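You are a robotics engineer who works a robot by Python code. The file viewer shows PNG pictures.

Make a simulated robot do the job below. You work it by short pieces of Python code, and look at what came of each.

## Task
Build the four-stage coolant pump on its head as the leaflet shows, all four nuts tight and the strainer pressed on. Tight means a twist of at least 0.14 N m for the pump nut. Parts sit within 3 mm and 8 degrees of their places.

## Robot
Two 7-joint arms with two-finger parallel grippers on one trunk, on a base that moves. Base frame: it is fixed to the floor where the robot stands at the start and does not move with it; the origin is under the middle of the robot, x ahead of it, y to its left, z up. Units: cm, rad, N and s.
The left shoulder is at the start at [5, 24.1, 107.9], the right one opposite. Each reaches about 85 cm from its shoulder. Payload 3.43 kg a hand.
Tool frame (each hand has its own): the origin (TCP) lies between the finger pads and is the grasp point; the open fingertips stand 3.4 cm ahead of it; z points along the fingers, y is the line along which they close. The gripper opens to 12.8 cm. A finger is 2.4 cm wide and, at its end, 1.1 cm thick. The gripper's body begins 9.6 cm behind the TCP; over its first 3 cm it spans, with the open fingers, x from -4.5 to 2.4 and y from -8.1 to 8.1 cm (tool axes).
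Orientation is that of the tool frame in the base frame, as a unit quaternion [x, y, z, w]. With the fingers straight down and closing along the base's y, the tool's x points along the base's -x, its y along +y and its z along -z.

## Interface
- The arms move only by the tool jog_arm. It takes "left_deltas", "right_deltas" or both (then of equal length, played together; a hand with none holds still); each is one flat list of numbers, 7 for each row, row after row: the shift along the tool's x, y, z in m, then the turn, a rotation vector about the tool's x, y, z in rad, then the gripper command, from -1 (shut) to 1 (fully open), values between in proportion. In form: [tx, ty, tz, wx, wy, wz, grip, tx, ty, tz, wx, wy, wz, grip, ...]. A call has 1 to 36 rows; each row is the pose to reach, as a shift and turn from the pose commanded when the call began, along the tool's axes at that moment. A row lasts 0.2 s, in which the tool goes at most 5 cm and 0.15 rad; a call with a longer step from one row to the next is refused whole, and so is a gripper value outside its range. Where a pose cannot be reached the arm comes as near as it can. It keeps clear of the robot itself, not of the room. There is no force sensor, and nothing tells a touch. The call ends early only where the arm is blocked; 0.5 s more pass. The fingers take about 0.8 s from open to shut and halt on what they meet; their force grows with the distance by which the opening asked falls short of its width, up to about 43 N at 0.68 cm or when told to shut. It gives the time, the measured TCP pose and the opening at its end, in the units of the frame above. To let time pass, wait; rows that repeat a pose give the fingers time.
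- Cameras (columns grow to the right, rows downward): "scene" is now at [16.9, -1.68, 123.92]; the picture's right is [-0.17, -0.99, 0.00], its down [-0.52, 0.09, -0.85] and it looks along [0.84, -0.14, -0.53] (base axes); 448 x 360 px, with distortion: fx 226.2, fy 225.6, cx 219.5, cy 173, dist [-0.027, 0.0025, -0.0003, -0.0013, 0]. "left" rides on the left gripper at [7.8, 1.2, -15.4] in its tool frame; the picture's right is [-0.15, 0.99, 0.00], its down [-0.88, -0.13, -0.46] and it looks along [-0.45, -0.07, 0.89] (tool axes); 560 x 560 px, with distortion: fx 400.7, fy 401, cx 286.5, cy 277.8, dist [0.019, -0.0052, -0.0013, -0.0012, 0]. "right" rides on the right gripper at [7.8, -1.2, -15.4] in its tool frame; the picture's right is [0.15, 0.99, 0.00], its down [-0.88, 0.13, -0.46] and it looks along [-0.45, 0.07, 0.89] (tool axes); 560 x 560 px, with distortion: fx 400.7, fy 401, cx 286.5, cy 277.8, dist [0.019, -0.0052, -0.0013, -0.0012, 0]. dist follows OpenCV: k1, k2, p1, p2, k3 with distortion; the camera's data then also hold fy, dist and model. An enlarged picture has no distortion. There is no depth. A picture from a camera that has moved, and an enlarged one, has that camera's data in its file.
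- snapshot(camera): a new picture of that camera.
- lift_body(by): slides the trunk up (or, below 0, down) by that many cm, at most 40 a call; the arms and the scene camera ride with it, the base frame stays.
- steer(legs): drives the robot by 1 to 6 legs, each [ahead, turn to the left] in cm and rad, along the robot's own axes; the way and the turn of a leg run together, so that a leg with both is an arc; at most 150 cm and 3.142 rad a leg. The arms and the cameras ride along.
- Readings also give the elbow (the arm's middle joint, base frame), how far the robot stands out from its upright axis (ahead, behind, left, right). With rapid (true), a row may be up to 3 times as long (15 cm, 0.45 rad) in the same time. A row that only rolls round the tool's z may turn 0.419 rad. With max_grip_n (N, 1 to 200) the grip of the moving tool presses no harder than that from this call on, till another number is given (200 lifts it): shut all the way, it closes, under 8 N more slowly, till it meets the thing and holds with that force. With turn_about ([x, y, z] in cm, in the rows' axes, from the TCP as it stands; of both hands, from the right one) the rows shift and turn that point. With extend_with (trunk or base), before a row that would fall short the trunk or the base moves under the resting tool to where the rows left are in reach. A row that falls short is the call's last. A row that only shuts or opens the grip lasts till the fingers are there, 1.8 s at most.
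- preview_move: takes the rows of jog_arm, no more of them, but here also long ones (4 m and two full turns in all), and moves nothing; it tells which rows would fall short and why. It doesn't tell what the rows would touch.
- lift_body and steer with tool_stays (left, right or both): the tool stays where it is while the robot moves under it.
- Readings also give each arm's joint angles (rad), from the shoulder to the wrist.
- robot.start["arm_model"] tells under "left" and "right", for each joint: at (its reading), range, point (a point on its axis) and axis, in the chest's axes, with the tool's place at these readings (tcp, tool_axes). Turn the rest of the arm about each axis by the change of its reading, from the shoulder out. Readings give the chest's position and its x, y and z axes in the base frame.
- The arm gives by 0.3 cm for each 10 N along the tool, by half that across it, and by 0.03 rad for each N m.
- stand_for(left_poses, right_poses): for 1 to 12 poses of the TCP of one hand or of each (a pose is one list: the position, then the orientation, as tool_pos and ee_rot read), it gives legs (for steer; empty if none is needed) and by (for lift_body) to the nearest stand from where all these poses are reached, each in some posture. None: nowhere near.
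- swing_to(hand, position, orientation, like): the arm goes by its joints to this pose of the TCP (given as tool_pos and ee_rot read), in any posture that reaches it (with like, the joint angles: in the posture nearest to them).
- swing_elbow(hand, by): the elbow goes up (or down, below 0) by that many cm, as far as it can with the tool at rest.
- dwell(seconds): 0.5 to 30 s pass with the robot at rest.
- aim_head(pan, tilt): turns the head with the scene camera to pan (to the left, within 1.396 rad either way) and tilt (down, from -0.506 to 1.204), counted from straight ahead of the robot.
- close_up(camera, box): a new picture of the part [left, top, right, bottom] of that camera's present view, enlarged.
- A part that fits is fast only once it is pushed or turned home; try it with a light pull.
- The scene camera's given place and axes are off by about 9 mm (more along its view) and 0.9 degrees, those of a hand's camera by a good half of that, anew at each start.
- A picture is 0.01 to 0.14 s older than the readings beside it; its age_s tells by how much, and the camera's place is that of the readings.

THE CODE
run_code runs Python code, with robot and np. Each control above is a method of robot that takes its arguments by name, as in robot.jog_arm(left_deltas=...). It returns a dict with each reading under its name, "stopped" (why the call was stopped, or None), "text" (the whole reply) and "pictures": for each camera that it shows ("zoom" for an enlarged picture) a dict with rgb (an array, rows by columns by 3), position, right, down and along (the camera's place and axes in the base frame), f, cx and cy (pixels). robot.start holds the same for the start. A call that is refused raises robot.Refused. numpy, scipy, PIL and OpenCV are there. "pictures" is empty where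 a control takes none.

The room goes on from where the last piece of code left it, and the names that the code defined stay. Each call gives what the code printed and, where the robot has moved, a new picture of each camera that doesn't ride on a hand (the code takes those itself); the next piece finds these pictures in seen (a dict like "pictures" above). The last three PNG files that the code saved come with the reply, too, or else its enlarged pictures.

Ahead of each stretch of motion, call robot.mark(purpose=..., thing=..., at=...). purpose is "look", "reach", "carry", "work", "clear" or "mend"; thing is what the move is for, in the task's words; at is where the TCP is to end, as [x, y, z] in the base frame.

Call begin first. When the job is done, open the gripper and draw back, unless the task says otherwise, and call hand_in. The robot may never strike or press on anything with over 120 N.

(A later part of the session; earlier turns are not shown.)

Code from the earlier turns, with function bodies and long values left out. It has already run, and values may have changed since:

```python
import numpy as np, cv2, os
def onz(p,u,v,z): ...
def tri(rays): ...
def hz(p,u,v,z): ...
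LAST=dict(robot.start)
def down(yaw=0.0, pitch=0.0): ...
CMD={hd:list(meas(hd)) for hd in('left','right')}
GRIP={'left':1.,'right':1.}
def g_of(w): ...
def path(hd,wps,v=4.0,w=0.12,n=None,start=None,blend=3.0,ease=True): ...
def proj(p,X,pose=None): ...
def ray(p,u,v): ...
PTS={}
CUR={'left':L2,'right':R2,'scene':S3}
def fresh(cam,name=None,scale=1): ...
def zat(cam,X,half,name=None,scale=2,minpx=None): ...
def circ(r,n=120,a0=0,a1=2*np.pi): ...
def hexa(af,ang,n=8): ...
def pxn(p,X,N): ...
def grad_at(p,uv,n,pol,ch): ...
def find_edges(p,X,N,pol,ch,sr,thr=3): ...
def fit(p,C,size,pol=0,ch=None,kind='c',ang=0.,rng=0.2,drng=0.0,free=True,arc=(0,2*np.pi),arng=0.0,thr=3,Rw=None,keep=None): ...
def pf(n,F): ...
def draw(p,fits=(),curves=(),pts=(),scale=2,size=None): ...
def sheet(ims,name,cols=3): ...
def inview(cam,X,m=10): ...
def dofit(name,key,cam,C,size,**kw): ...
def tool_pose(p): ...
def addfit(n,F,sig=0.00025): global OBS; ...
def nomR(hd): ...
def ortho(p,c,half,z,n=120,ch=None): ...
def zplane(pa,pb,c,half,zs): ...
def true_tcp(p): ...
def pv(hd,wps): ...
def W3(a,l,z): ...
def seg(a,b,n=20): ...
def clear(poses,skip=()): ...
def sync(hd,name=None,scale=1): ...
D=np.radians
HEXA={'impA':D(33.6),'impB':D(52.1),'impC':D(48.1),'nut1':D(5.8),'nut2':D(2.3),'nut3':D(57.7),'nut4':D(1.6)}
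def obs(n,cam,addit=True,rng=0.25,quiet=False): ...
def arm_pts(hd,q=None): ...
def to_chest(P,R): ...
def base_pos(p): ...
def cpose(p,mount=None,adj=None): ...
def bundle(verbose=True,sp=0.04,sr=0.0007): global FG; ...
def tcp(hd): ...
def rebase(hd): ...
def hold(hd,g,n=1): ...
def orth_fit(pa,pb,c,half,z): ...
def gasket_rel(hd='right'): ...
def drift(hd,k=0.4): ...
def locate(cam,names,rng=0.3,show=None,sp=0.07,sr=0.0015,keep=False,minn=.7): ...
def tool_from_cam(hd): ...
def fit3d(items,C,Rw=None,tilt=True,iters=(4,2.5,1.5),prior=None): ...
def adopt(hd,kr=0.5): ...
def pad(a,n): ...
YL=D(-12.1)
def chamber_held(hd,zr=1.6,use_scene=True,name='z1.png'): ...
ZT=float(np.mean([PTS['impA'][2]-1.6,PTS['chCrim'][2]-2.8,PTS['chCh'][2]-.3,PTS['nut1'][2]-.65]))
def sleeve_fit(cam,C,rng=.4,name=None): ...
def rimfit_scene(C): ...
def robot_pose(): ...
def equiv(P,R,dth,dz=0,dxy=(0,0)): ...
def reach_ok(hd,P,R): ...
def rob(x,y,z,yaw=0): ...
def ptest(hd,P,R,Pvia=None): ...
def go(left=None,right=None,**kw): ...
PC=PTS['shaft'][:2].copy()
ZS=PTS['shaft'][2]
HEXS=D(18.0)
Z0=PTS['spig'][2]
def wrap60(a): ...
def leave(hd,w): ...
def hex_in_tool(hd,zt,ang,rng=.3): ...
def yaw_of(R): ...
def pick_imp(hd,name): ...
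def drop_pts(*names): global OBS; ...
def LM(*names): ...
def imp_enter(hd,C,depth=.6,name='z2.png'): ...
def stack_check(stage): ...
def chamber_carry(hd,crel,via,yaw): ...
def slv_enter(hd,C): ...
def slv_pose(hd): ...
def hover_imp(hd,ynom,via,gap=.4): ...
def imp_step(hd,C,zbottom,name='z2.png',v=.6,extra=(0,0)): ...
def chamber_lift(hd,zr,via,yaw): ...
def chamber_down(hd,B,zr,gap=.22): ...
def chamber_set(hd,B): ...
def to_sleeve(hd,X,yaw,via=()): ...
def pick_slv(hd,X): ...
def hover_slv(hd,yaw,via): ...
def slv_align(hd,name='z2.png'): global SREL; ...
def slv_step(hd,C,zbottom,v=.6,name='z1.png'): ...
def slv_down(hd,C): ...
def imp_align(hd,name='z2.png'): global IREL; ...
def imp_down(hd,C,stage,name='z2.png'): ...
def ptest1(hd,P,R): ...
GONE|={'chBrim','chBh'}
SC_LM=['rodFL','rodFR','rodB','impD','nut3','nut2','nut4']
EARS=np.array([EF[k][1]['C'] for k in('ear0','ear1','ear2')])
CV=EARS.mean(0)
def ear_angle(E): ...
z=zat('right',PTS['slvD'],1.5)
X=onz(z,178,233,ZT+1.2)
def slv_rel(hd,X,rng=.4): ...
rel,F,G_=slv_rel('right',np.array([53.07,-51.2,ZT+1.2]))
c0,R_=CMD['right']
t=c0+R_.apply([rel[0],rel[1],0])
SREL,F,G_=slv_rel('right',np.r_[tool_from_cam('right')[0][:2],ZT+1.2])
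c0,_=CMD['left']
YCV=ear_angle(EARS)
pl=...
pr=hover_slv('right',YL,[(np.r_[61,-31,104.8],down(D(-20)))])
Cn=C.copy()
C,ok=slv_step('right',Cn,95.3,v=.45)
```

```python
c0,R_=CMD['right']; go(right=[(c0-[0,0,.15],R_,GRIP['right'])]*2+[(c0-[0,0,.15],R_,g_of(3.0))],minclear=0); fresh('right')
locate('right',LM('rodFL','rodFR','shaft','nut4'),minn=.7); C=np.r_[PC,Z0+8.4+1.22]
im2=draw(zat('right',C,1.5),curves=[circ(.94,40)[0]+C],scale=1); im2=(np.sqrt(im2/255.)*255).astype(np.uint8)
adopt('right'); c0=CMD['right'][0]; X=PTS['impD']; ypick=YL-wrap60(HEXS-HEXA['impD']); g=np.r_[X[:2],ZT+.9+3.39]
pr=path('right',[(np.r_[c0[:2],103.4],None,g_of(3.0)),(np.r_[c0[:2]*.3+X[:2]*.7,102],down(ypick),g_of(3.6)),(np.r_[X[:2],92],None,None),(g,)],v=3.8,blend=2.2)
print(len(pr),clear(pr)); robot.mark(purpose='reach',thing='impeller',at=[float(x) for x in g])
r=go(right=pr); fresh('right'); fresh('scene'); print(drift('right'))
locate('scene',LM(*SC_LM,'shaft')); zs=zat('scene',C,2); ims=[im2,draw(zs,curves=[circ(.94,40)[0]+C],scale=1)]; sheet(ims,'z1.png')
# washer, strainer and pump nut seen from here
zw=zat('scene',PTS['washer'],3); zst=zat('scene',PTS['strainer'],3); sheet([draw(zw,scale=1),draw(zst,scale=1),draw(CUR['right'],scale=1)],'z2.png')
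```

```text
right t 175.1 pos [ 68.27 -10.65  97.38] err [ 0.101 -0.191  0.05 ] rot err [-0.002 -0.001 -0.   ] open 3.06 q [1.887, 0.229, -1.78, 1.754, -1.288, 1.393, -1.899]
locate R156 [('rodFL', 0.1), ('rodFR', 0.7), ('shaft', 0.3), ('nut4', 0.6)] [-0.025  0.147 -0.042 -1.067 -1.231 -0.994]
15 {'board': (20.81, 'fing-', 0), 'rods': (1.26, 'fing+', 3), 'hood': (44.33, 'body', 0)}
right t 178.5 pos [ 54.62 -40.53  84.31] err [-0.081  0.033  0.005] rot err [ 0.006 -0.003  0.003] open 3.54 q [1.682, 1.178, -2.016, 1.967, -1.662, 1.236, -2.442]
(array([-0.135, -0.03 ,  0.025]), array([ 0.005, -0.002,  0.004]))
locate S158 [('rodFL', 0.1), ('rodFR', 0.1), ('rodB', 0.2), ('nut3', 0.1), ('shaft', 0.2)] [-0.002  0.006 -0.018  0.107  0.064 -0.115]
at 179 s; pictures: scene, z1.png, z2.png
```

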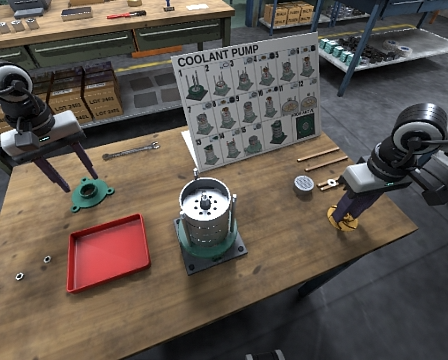

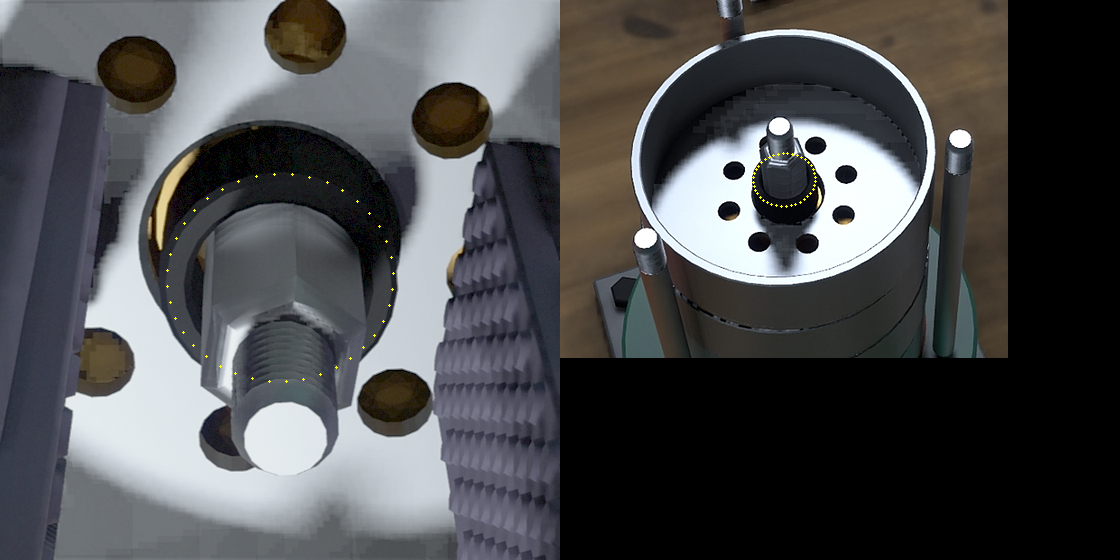

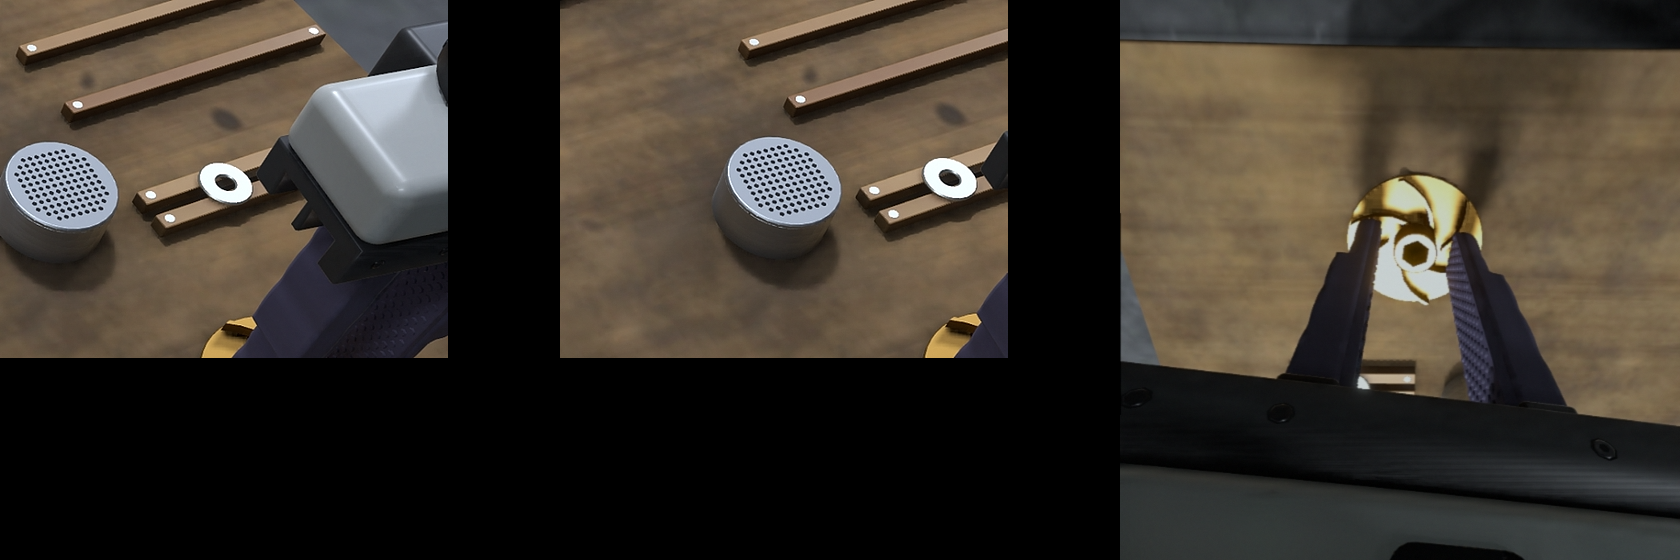

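```python
IREL,IANG=pick_imp('right','impD'); GONE.add('impD'); SC_LM=['rodFL','rodFR','rodB','nut3','nut2','nut4']
robot.mark(purpose='carry',thing='impeller',at=[float(PC[0]),float(PC[1]),99.0])
pr=hover_imp('right',YL,[(np.r_[60,-28,105],down(D(-16)))]); print(len(pr),clear(pr))
r=go(right=pr); fresh('right'); fresh('scene'); print(drift('right'))
C,ok=imp_align('right')
if ok and np.linalg.norm(C[:2]-PC)<.5:
    Cn=C.copy(); Cn[:2]=PC+(C[:2]-PC)*.8; C,ok=imp_step('right',Cn,96.68,name='z1.png')
```

```text
right t 180.1 pos [ 54.7  -40.66  84.38] err [ 0.025 -0.092  0.065] rot err [ 0.006 -0.001  0.002] open 2.13 q [1.682, 1.176, -2.016, 1.969, -1.662, 1.236, -2.438]
held      R159 [ 54.675 -40.592  81.658] size 1.261 ang 10.6 n 1.0 rms 0.09
rel [ 0.021 -0.014  2.674] 30.256423376153762
15 {'board': (21.69, 'fing-', 14), 'rods': (1.62, 'fing-', 14), 'hood': (44.79, 'body', 14)}
right t 183.6 pos [ 68.42 -10.6  101.92] err [ 0.16  -0.11  -0.468] rot err [-0.004  0.    -0.001] open 2.13 q [1.944, 0.234, -1.712, 1.723, -1.22, 1.471, -1.922]
(array([ 0.089,  0.024, -0.372]), array([-0.002,  0.   , -0.   ]))
locate R160 [('rodFL', 0.3), ('rodFR', 0.1), ('rodB', 0.1), ('nut4', 0.5)] [ 0.003  0.085  0.088 -0.791 -0.627 -0.468]
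locate S161 [('rodFL', 0.3), ('rodFR', 0.2), ('nut3', 0.1)] [-0.009  0.016 -0.009 -0.141  0.35  -0.13 ]
hand      R160 [ 68.357 -10.437  99.415] size 1.263 ang 18.0 n 0.9 rms 0.16
rel [ 0.018 -0.015  2.674] was [ 0.021 -0.014  2.674]
scene     S161 [ 68.359 -10.441  99.415] size 1.258 ang 18.1 n 1.0 rms 0.09
stereo [ 68.352 -10.437  99.427] [0.0, 0.0] offset hand [0.121 0.062] stereo [0.115 0.062] angle 0.0014148222217673018
fit3d [ 68.346 -10.437  99.434] tilt deg [-0.864 -0.36 ] [(np.float64(0.67), 0.05), (np.float64(0.88), -0.1)]
right t 184.4 pos [ 68.22 -10.39 101.06] err [-0.063  0.084  0.087] rot err [-0.003  0.001 -0.   ] open 2.13 q [1.93, 0.239, -1.723, 1.74, -1.237, 1.456, -1.911]
locate R162 [('rodFL', 0.5), ('rodFR', 0.6), ('rodB', 0.2), ('shaft', 0.6), ('nut4', 0.3)] [ 0.053 -0.046  0.021  0.89  -0.519 -1.693]
rel [ 0.023 -0.016  2.663] [ 0.023 -0.016  2.663] offset [-0.073  0.006] bottom 96.81 tool-cmd [-0.093 -0.005  0.13 ] n 0.98 ang 0.06
at 184 s; pictures: scene, z2.png, z1.png
```

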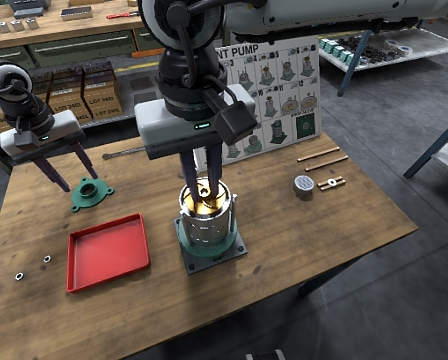

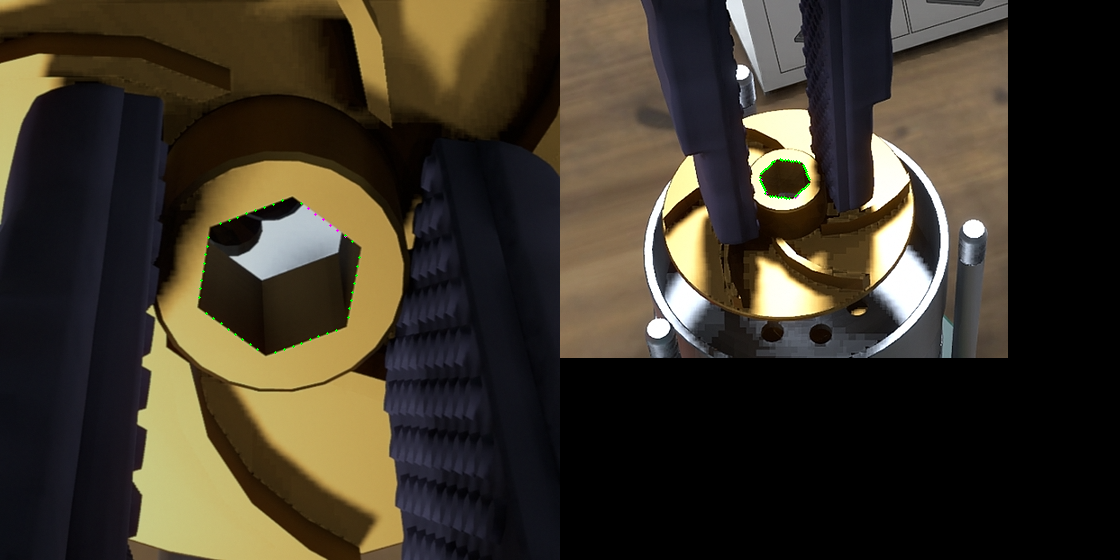

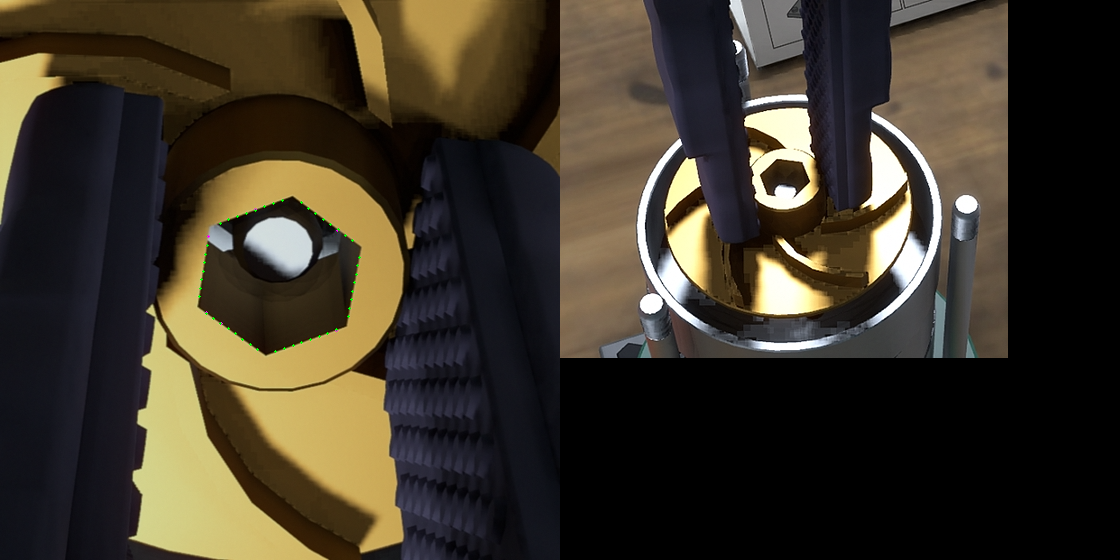

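```python
Cn=C.copy(); Cn[:2]=PC+(C[:2]-PC)*.6
C,ok=imp_step('right',Cn,95.8,v=.35,name='z1.png')
if ok: imp_down('right',C,4)
```

```text
right t 185.5 pos [ 68.22 -10.47 100.15] err [-0.014  0.012  0.057] rot err [-0.001  0.    -0.   ] open 2.13 q [1.915, 0.237, -1.733, 1.744, -1.255, 1.44, -1.909]
locate R164 [('rodFL', 0.2), ('rodFR', 0.4), ('rodB', 0.3), ('shaft', 0.2), ('nut4', 0.4)] [ 0.097 -0.005 -0.019 -0.775 -1.082 -1.598]
rel [ 0.022 -0.015  2.663] [ 0.023 -0.016  2.663] offset [ 0.028 -0.01 ] bottom 95.91 tool-cmd [ 0.054 -0.017  0.109] n 1.0 ang 0.03
right t 186.6 pos [ 68.21 -10.6   99.03] err [-0.058 -0.108  0.008] rot err [-0.001  0.001 -0.   ] open 2.13 q [1.902, 0.234, -1.759, 1.752, -1.271, 1.41, -1.904]
locate R166 [('rodFL', 0.3), ('rodFR', 0.2), ('rodB', 0.3), ('shaft', 0.5), ('nut4', 0.1)] [ 0.093  0.065  0.041  0.519 -0.467 -0.846]
fit3d [ 68.247 -10.501  96.473] tilt deg [-0.981 -0.371] [(np.float64(0.62), 0.04), (np.float64(0.82), -0.04)]
rel [ 0.031 -0.017  2.657] was [ 0.023 -0.016  2.663] tool-cmd [0.009 0.002 0.107] want z 96.379358370556
at 187 s; pictures: scene, z1.png, z2.png
```

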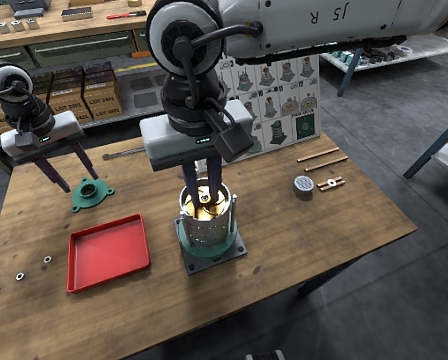

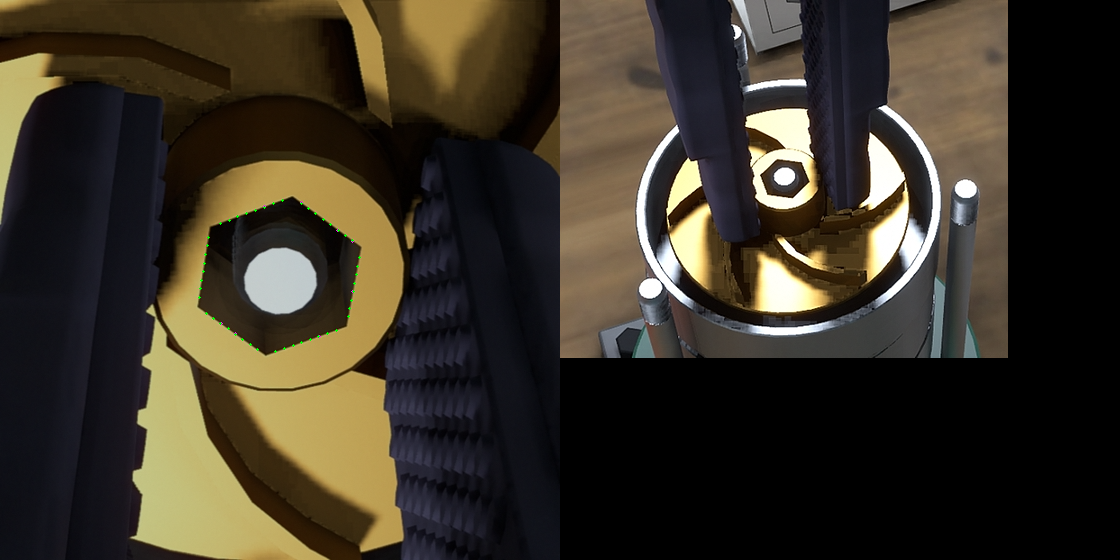

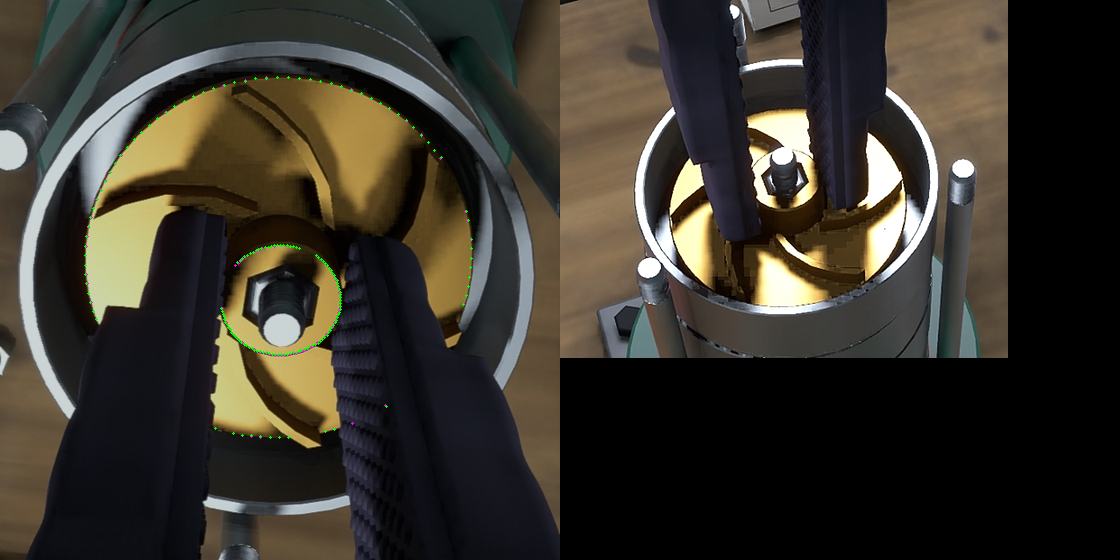

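```python
adopt('right'); p0,st=leave('right',3.2); c0=st[0]; X=PTS['washer']; YW=D(-102)
pr=p0+path('right',[(np.r_[c0[:2],103.4],None,g_of(3.2)),(np.r_[c0[:2]*.25+X[:2]*.75,100],down(D(-85)),g_of(3.6)),(np.r_[X[:2],92],down(YW),None),(np.r_[X[:2],87],)],v=3.8,w=.14,blend=2.2,start=st)
print(len(pr),clear(pr)); robot.mark(purpose='reach',thing='washer',at=[float(X[0]),float(X[1]),83.8])
r=go(right=pr); fresh('right'); fresh('scene'); print(drift('right'))
locate('scene',LM(*SC_LM,'shaft')); ims=stack_check(4)
zw=zat('right',X,2.2); sheet([draw(zw,scale=2)],'z1.png'); sheet([ims[0],draw(zat('scene',X,2),scale=1)],'z2.png')
```

```text
19 {'board': (11.74, 'body', 18), 'rods': (1.57, 'fing-', 1), 'hood': (44.32, 'body', 1)}
right t 191.2 pos [ 63.48 -46.4   86.94] err [ 0.015  0.026 -0.06 ] rot err [ 0.003 -0.     0.004] open 3.55 q [1.787, 0.916, -2.096, 1.529, -1.412, 1.229, -1.257]
(array([ 0.033,  0.095, -0.022]), array([ 0.005, -0.   ,  0.005]))
locate S169 [('rodFL', 0.1), ('rodFR', 0.2), ('rodB', 0.2), ('nut3', 0.1), ('shaft', 0.4)] [-0.008  0.007 -0.015 -0.054  0.306 -0.098]
want 96.379358370556
fit3d [ 68.321 -10.601  96.347] tilt deg [-0. -0.] [(np.float64(0.99), 0.0)]
fit3d [ 68.301 -10.541  96.361] tilt deg [-0. -0.] [(np.float64(0.68), -0.43), (np.float64(0.83), -0.04)]
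hub       S169 [ 68.285 -10.534  96.379] size 1.035 ang 0.0 n 0.86 rms 0.15
hub top z if on the axis 96.46761280710626
at 191 s; pictures: scene, z1.png, z2.png
```

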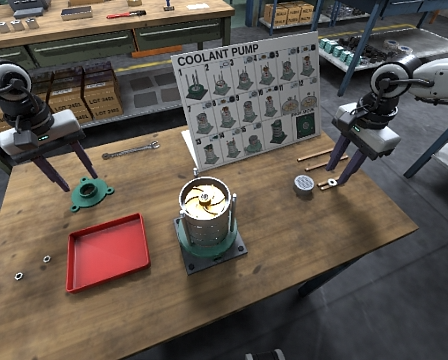

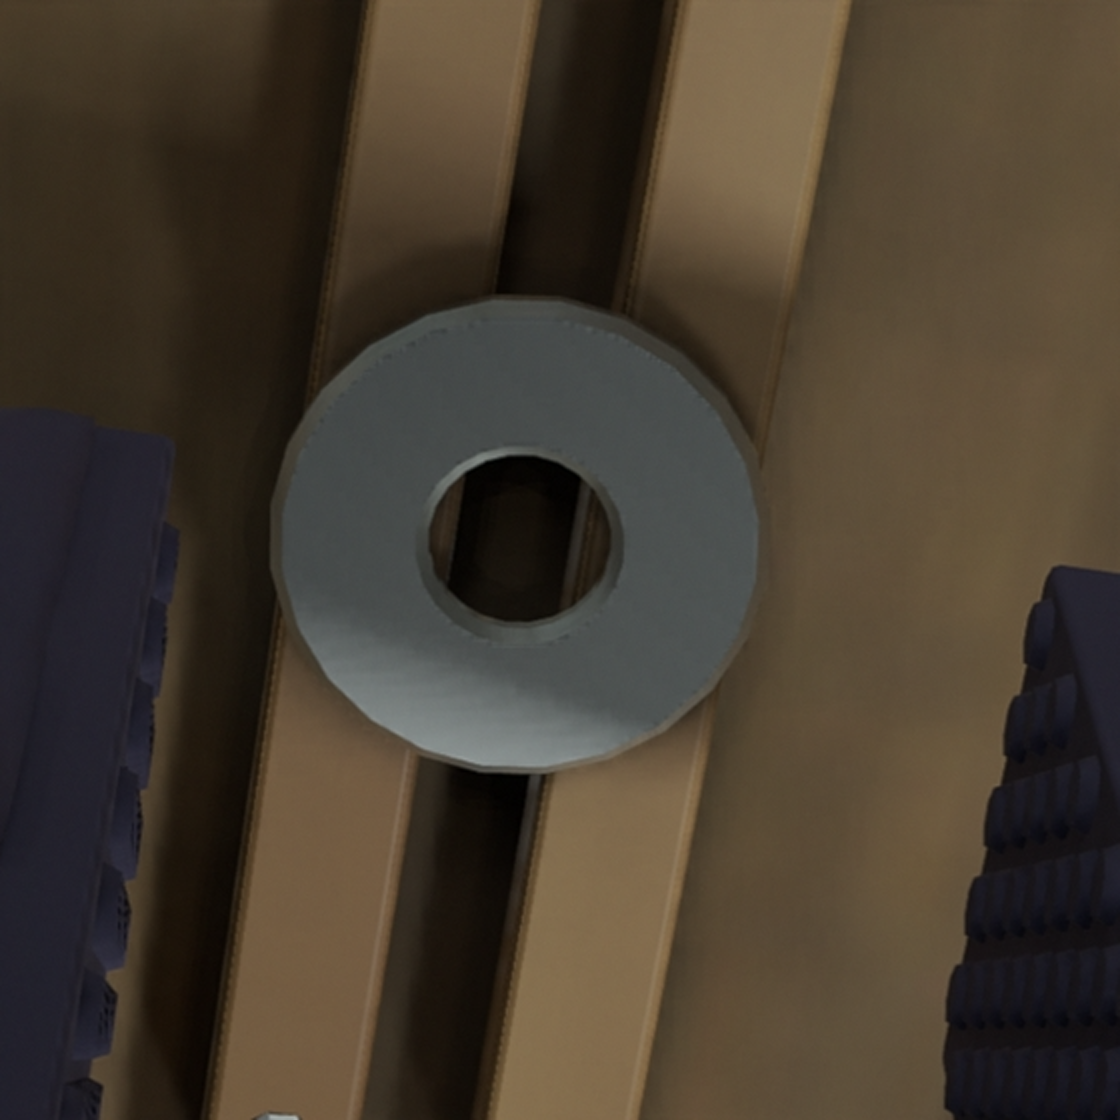

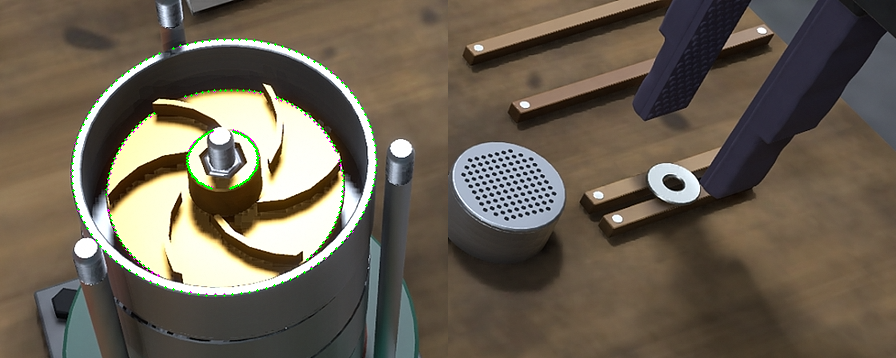

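```python
zs=zat('scene',X,2); W0=onz(zw,260,272,80.85)
Fo=fit(zw,W0,1.2,pol=0,rng=.08,drng=.05,thr=1.2); pf('outer',Fo); Fh=fit(zw,Fo['C']-[0,0,.05],.44,pol=1,rng=.06,drng=.03,thr=1.5); pf('hole',Fh); Ft=fit(zw,Fo['C'],.5,pol=0,rng=.05,drng=.03,thr=.7); pf('hole top',Ft)
Ftop=fit(zw,Ft['C'],1.15,pol=-1,rng=.04,drng=.03,thr=.7); pf('top',Ftop)
Fs=fit(zs,Ftop['C'],1.15,pol=-1,rng=.4,drng=.04); pf('scene',Fs)
W,e=tri([ray(zw,*proj(zw,Ftop['C'])[0]),ray(zs,*proj(zs,Fs['C'])[0])]); print(W,e)
a,b=hz(zw,361,5,80.6),hz(zw,206,1115,80.6); a2,b2=hz(zw,850,5,80.6),hz(zw,638,1115,80.6); print(np.degrees(np.arctan2(*(a-b)[1::-1])),np.degrees(np.arctan2(*(a2-b2)[1::-1])),np.linalg.norm(np.cross((a-b)/np.linalg.norm(a-b),a2-a)))
P,R=tool_from_cam('right'); print('yaw',np.degrees(yaw_of(R)),R.inv().apply(W-P),R.inv().apply((a+b+a2+b2)/4-P))
sheet([draw(zw,[Ft,Ftop],scale=1),draw(zs,[Fs],scale=1)],'z1.png')
```

```text
outer     R168 [ 63.276 -46.315  80.85 ] size 1.206 ang 0.0 n 0.78 rms 0.45
hole      R168 [ 63.277 -46.323  80.8  ] size 0.426 ang 0.0 n 0.78 rms 0.46
hole top  R168 [ 63.284 -46.368  80.85 ] size 0.483 ang 0.0 n 0.58 rms 0.50
top       R168 [ 63.274 -46.342  80.85 ] size 1.146 ang 0.0 n 0.68 rms 0.35
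scene     S169 [ 63.228 -46.383  80.85 ] size 1.145 ang 0.0 n 0.89 rms 0.21
[ 63.249 -46.355  80.858] [0.03, 0.03]
78.30699162613149 78.00645720243739 2.2326522103713264
yaw -101.69770325937279 [-0.102 -0.228  6.112] [-0.408 -0.209  6.368]
at 191 s; pictures: z1.png
```

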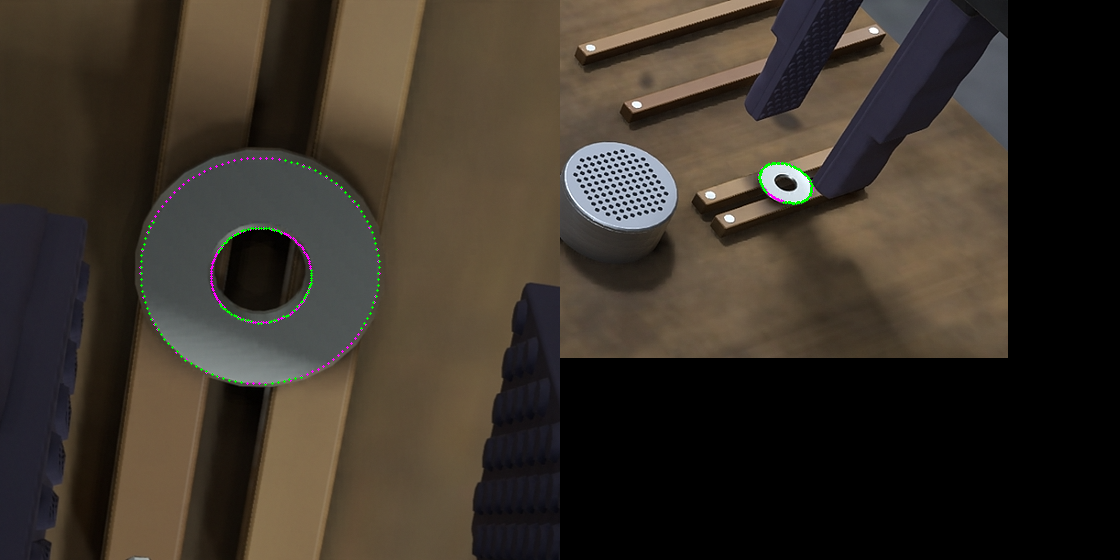

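```python
def washer_fit(cam,C,rng=.15):
    z=zat(cam,C,1.6); Fo=fit(z,np.array(C)-[0,0,.08],1.205,pol=0,rng=rng,thr=1.0,free=False); Ft=fit(z,Fo['C']+[0,0,.08],1.148,pol=0,rng=.03,thr=.7,free=False); Fh=fit(z,Fo['C'],.426,pol=0,rng=.03,thr=1.,free=False)
    for n,F in(('o',Fo),('t',Ft),('h',Fh)): pf(n,F)
    Fs=[F for F in(Fo,Ft,Fh) if F['n']>.5] or [Fo]; return np.r_[np.median([F['C'][:2] for F in Fs],axis=0),C[2]],draw(z,[Fo,Ft,Fh],scale=1)
W=np.r_[Ftop['C'][:2],80.83]; adopt('right'); c0,R_=CMD['right']; t=np.r_[W[:2],W[2]+2.9]
go(right=path('right',[(t+[0,0,2.2],down(D(-101.85))),(t,)],v=1.4,blend=.5)); fresh('right'); drift('right',.3)
P,R=tool_from_cam('right'); C,im0=washer_fit('right',W,.3); rel=R.inv().apply(C-P); print(rel)
assert abs(rel[1])<.4
c0,R_=CMD['right']; t=c0+R_.apply([0,rel[1]*.7,0]); go(right=[(t,R_,g_of(3.0))]+[(t,R_,g_of(2.22))]*3); fresh('right')
P,R=tool_from_cam('right'); C,im=washer_fit('right',W,.3); WREL=R.inv().apply(C-P); print(WREL); sheet([im0,im],'z1.png')
```

```text
right t 192.4 pos [ 63.24 -46.46  83.68] err [-0.034 -0.118 -0.05 ] rot err [-0.004 -0.001 -0.004] open 3.55 q [1.717, 0.902, -2.107, 1.51, -1.449, 1.159, -1.243]
o         R170 [ 63.188 -46.411  80.75 ] size 1.205 ang 0.0 n 0.5 rms 0.53
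t         R170 [ 63.175 -46.414  80.83 ] size 1.148 ang 0.0 n 0.72 rms 0.50
h         R170 [ 63.178 -46.403  80.75 ] size 0.426 ang 0.0 n 0.7 rms 0.45
[ 0.025 -0.115  2.828]
right t 194.1 pos [ 63.2  -46.45  83.68] err [-0.001 -0.093 -0.027] rot err [-0.002  0.    -0.003] open 2.32 q [1.719, 0.902, -2.108, 1.51, -1.449, 1.161, -1.243]
o         R171 [ 63.25  -46.418  80.75 ] size 1.205 ang 0.0 n 0.38 rms 0.57
t         R171 [ 63.244 -46.43   80.83 ] size 1.148 ang 0.0 n 0.59 rms 0.51
h         R171 [ 63.244 -46.418  80.75 ] size 0.426 ang 0.0 n 0.72 rms 0.43
[0.024 0.003 2.825]
at 194 s; pictures: scene, z1.png
```

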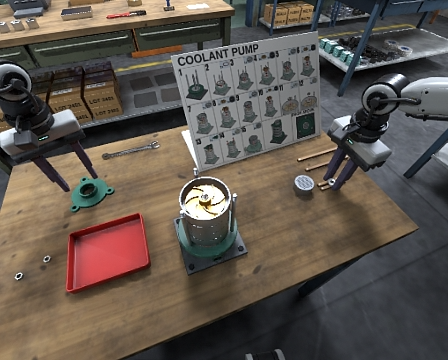

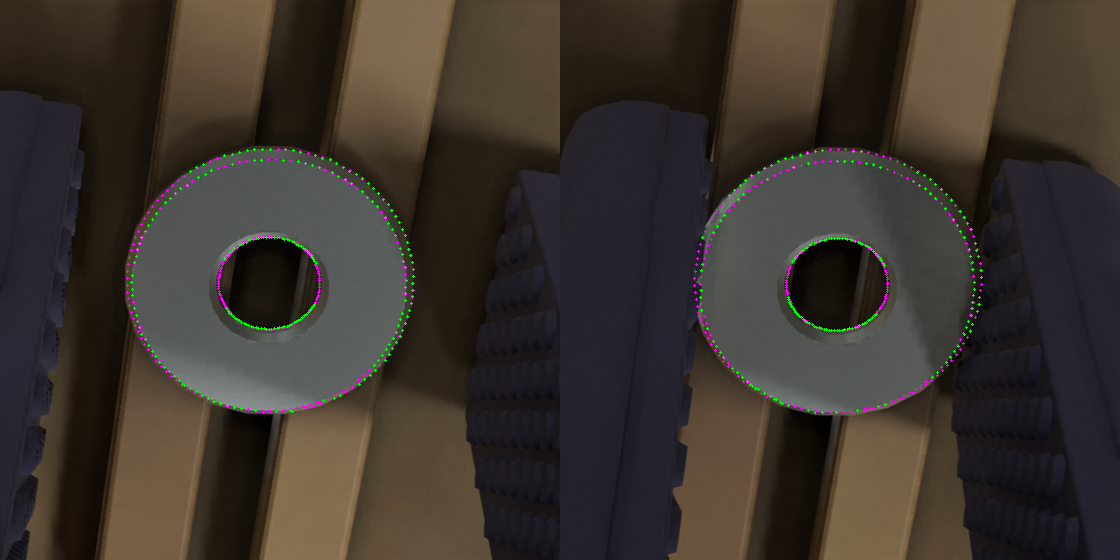

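```python
YP=D(-20); Rp=down(YP); hv=np.r_[PC,ZS+.65]-Rp.apply(WREL+[0,0,.2]); c0=CMD['right'][0]
robot.mark(purpose='carry',thing='washer',at=[float(PC[0]),float(PC[1]),99.5])
pr=path('right',[(c0+[0,0,6],),(np.r_[66,-28,104.2],down(D(-55))),(np.r_[hv[:2],104.2],Rp),(hv,)],v=3.4,w=.13,blend=1.8); print(len(pr),clear(pr))
r=go(right=pr); fresh('right'); fresh('scene'); print(drift('right'))
def washer_align(name='z1.png',stereo=True):
    global WREL
    locate('right',LM('rodFL','rodFR','rodB','shaft','nut4'),minn=.7); locate('scene',LM(*SC_LM))
    P,R=tool_from_cam('right'); C,im=washer_fit('right',P+R.apply(WREL),.1); zs=zat('scene',C,1.5); Fs=fit(zs,C,1.148,pol=0,rng=.12,free=False,thr=1.5); pf('scene',Fs)
    X,e=tri([ray(CUR['right'],*proj(CUR['right'],C)[0]),ray(zs,*proj(zs,Fs['C'])[0])]); print('offset',C[:2]-PC,'stereo',X[:2]-PC,X[2]-C[2],e,'top z',C[2],R.inv().apply(C-P),'tool-cmd',P-CMD['right'][0])
    if stereo and Fs['n']>.6 and abs(X[2]-C[2])<.2: C=(C+X)/2; WREL=R.inv().apply(C-P)
    sheet([im,draw(zs,[Fs],scale=1)],name); return C
C=washer_align()
```

```text
17 {'board': (11.53, 'body', 0), 'rods': (1.14, 'fing-', 16), 'hood': (44.66, 'body', 16)}
right t 197.9 pos [ 68.27 -10.55 101.22] err [ 0.012 -0.04  -0.138] rot err [ 0.002 -0.002  0.001] open 2.32 q [1.946, 0.236, -1.74, 1.735, -1.222, 1.438, -1.789]
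(array([-0.   ,  0.007, -0.145]), array([ 0.001, -0.001,  0.002]))
locate R172 [('rodFL', 0.2), ('rodFR', 0.2), ('rodB', 0.3), ('nut4', 0.3)] [ 0.059 -0.024  0.019  0.539 -1.102 -0.691]
locate S173 [('rodFL', 0.1), ('rodFR', 0.2), ('rodB', 0.1), ('nut3', 0.1)] [-0.003  0.008 -0.02  -0.031  0.259 -0.095]
o         R172 [ 68.295 -10.516  98.337] size 1.205 ang 0.0 n 0.48 rms 0.50
t         R172 [ 68.315 -10.526  98.417] size 1.148 ang 0.0 n 0.58 rms 0.51
h         R172 [ 68.316 -10.507  98.337] size 0.426 ang 0.0 n 0.66 rms 0.44
scene     S173 [ 68.387 -10.589  98.417] size 1.148 ang 0.0 n 0.98 rms 0.24
offset [ 0.08  -0.017] stereo [-0.057  0.005] 0.3219013778793567 [0.0, 0.0] top z 98.417331674369 [0.026 0.006 2.825] tool-cmd [ 0.078 -0.026 -0.058]
at 198 s; pictures: scene, z1.png
```

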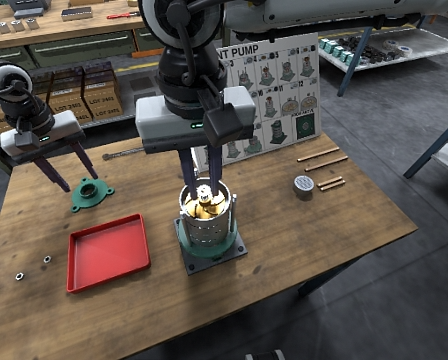

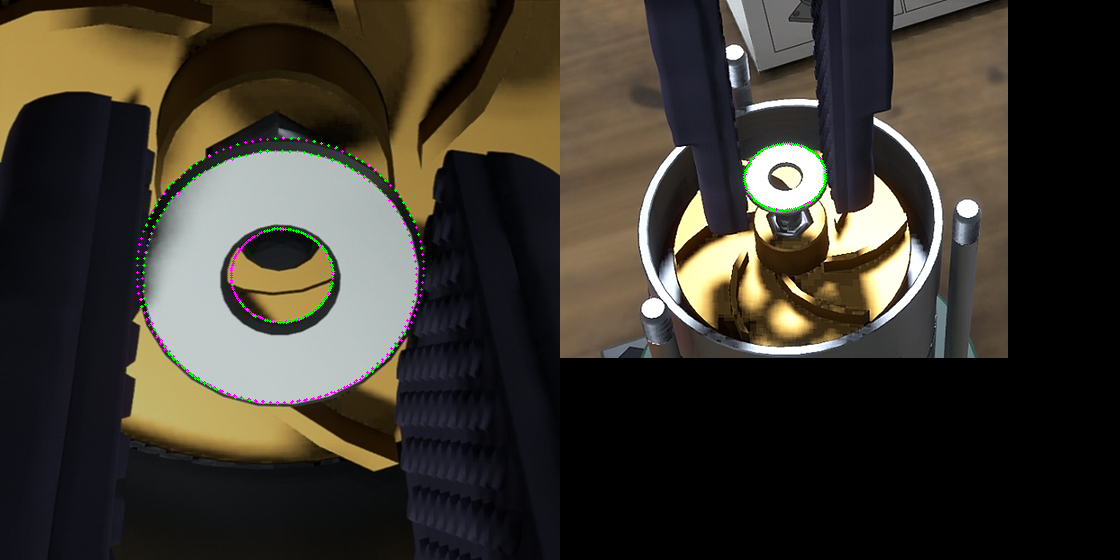

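```python
def washer2(C,name='z1.png'):
    out=[]
    for cam in('right','scene'):
        z=zat(cam,C,1.5); Fo=fit(z,C,1.148,pol=-1,rng=.15,drng=.02,thr=3); Fi=fit(z,Fo['C'],.49,pol=1,rng=.04,drng=.02,thr=3); pf('out',Fo); pf('in',Fi); out.append((z,Fo,Fi))
    for k in(1,2):
        X,e=tri([ray(o[0],*proj(o[0],o[k]['C'])[0]) for o in out]); print('stereo',X,X[:2]-PC,e)
    sheet([draw(o[0],o[1:],scale=2 if o[0]['cam']=='scene' else 1) for o in out],name); return out,X
out,X=washer2(C)
print(cpose(CUR['scene'])[0],cpose(CUR['right'])[0])
```

```text
out       R172 [ 68.321 -10.519  98.417] size 1.155 ang 0.0 n 0.99 rms 0.45
in        R172 [ 68.321 -10.521  98.417] size 0.502 ang 0.0 n 1.0 rms 0.18
out       S173 [ 68.387 -10.589  98.417] size 1.149 ang 0.0 n 0.98 rms 0.24
in        S173 [ 68.381 -10.594  98.417] size 0.495 ang 0.0 n 1.0 rms 0.31
stereo [ 68.192 -10.499  98.721] [-0.045  0.   ] [0.0, 0.0]
stereo [ 68.189 -10.503  98.72 ] [-0.048 -0.004] [0.0, 0.0]
[ 48.312  -1.279 129.727] [ 60.345  -9.311 116.97 ]
at 198 s; pictures: z1.png
```

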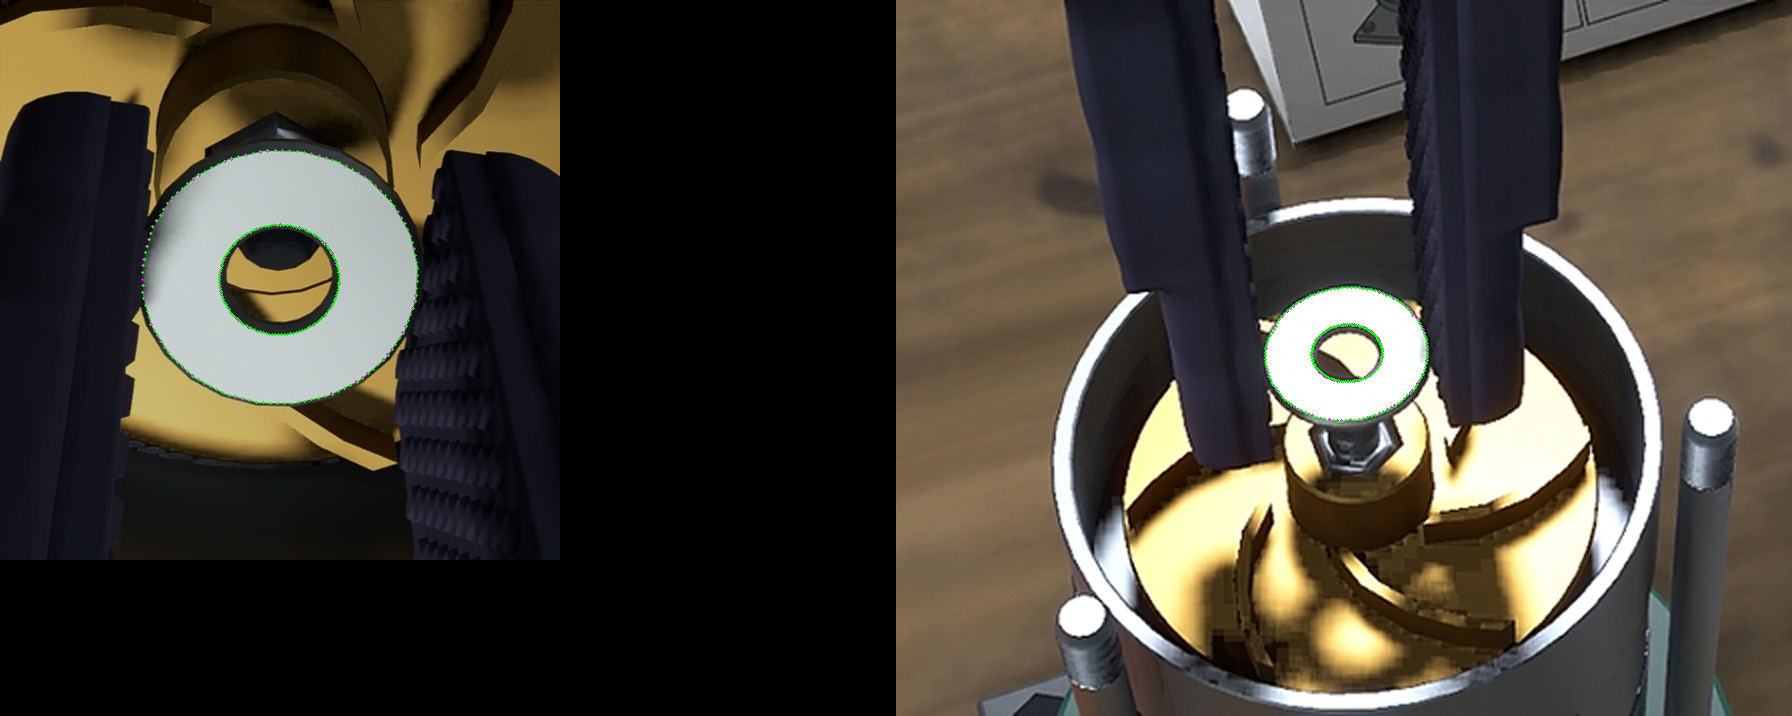

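```python
P,R=tool_from_cam('right'); WREL=R.inv().apply(X-P); print(WREL)
def washer_step(C,ztop,k=.7,v=.35,name='z1.png'):
    adopt('right'); c0,R_=CMD['right']; d=np.r_[(PC-C[:2])*k,0]; t=c0+d+[0,0,ztop-C[2]]
    go(right=path('right',[(c0+d+[0,0,(t[2]-c0[2])*.3],),(t,)],v=v,ease=False,blend=0),minclear=0); fresh('right'); fresh('scene')
    locate('right',LM('rodFL','rodFR','rodB','shaft','nut4'),minn=.7); locate('scene',LM(*SC_LM)); P,R=tool_from_cam('right'); C=P+R.apply(WREL)
    z=zat('right',C,1.5); Cc,tl,o=fit3d([(z,1.137,0,-1,None),(z,.494,0,1,None)],C,prior=(C[2],.02)); print('offset',C[:2]-PC,'top',C[2],'seen-tool',Cc-C,'tool-cmd',P-CMD['right'][0])
    sheet([draw(z,o,scale=1),draw(zat('scene',C,1.5),scale=1)],name); return C,np.linalg.norm(tl)<.1 and np.linalg.norm(Cc-C)<.08
C,ok=washer_step(X,98.08)
if ok and np.linalg.norm(C[:2]-PC)<.09: C,ok=washer_step(C,96.62,k=.5,name='z2.png')
```

```text
[ 0.15  -0.025  2.522]
right t 198.6 pos [ 68.23 -10.51 100.52] err [-0.139  0.021 -0.082] rot err [-0.001  0.001  0.   ] open 2.32 q [1.936, 0.236, -1.749, 1.738, -1.234, 1.429, -1.785]
locate R174 [('rodFL', 0.1), ('rodFR', 0.1), ('rodB', 0.3), ('nut4', 0.5)] [ 0.049 -0.031  0.02   0.288 -2.301  0.253]
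locate S175 [('rodFL', 0.1), ('rodFR', 0.2), ('rodB', 0.2), ('nut3', 0.1)] [-0.001  0.014 -0.015 -0.114  0.201 -0.057]
fit3d [ 68.147 -10.489  98.027] tilt deg [0.603 0.124] [(np.float64(0.99), 0.07), (np.float64(1.0), 0.05)]
offset [-0.093  0.009] top 98.03234808133986 seen-tool [ 0.004  0.001 -0.005] tool-cmd [-0.073  0.013 -0.048]
at 199 s; pictures: scene, z1.png
```

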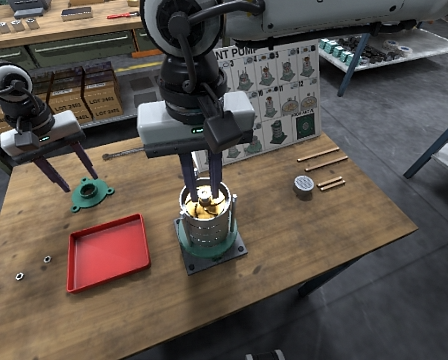

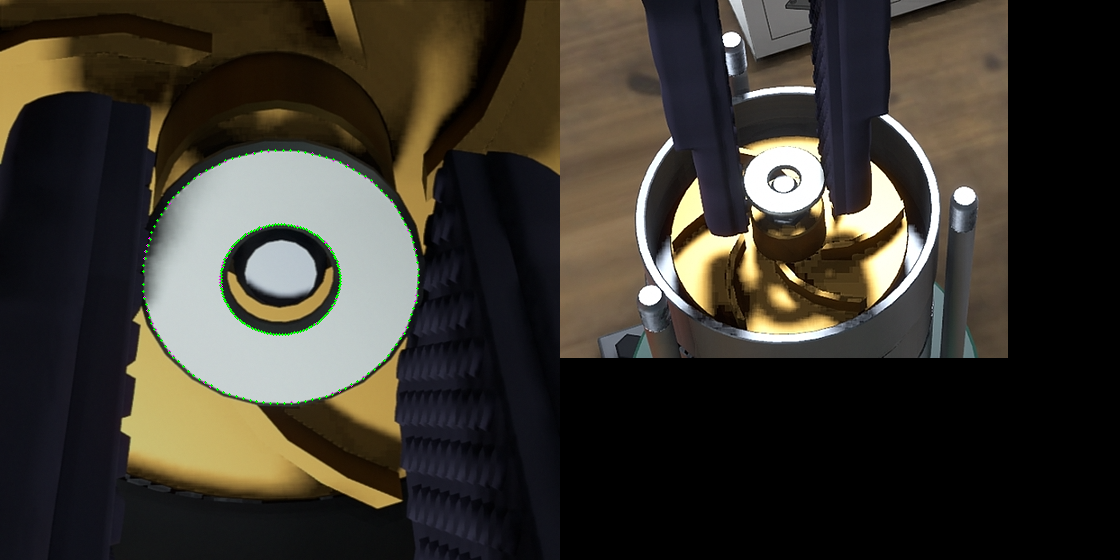

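```python
C,ok=washer_step(C,97.4,k=.65,v=.2)
if ok: C,ok=washer_step(C,96.6,k=.4,v=.3,name='z2.png')
```

```text
right t 199.7 pos [ 68.37 -10.68  99.99] err [ 0.014 -0.156  0.068] rot err [ 0.002 -0.001  0.   ] open 2.32 q [1.925, 0.234, -1.756, 1.74, -1.246, 1.419, -1.785]
locate R176 [('rodFL', 0.1), ('rodFR', 0.2), ('rodB', 0.3), ('shaft', 0.3), ('nut4', 0.5)] [ 0.042  0.056  0.014 -0.787  0.038 -0.544]
locate S177 [('rodFL', 0.2), ('rodFR', 0.1), ('rodB', 0.2), ('nut3', 0.1)] [-0.008  0.009 -0.02   0.125  0.089 -0.049]
fit3d [ 68.267 -10.552  97.43 ] tilt deg [0.739 0.059] [(np.float64(0.99), 0.02), (np.float64(1.0), 0.11)]
offset [ 0.026 -0.053] top 97.43549052588503 seen-tool [ 0.005  0.    -0.006] tool-cmd [ 0.054 -0.059  0.036]
right t 200.6 pos [ 68.35 -10.63  99.24] err [-0.05  -0.068  0.118] rot err [-0.001  0.     0.002] open 2.32 q [1.929, 0.23, -1.784, 1.747, -1.246, 1.393, -1.782]
locate R178 [('rodFL', 0.1), ('rodFR', 0.5), ('rodB', 0.5), ('shaft', 0.4), ('nut4', 0.9)] [-0.022  0.038 -0.07   1.315 -3.086  0.177]
locate S179 [('rodFL', 0.0), ('rodFR', 0.2), ('rodB', 0.3), ('nut3', 0.1)] [ 0.003  0.023 -0.027 -0.091  0.198  0.028]
fit3d [ 68.191 -10.5    96.671] tilt deg [0.542 0.123] [(np.float64(0.99), 0.08), (np.float64(0.66), 0.04)]
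offset [-0.048 -0.002] top 96.6759521864198 seen-tool [ 0.003  0.001 -0.005] tool-cmd [-0.06   0.033  0.076]
at 201 s; pictures: scene, z1.png, z2.png
```

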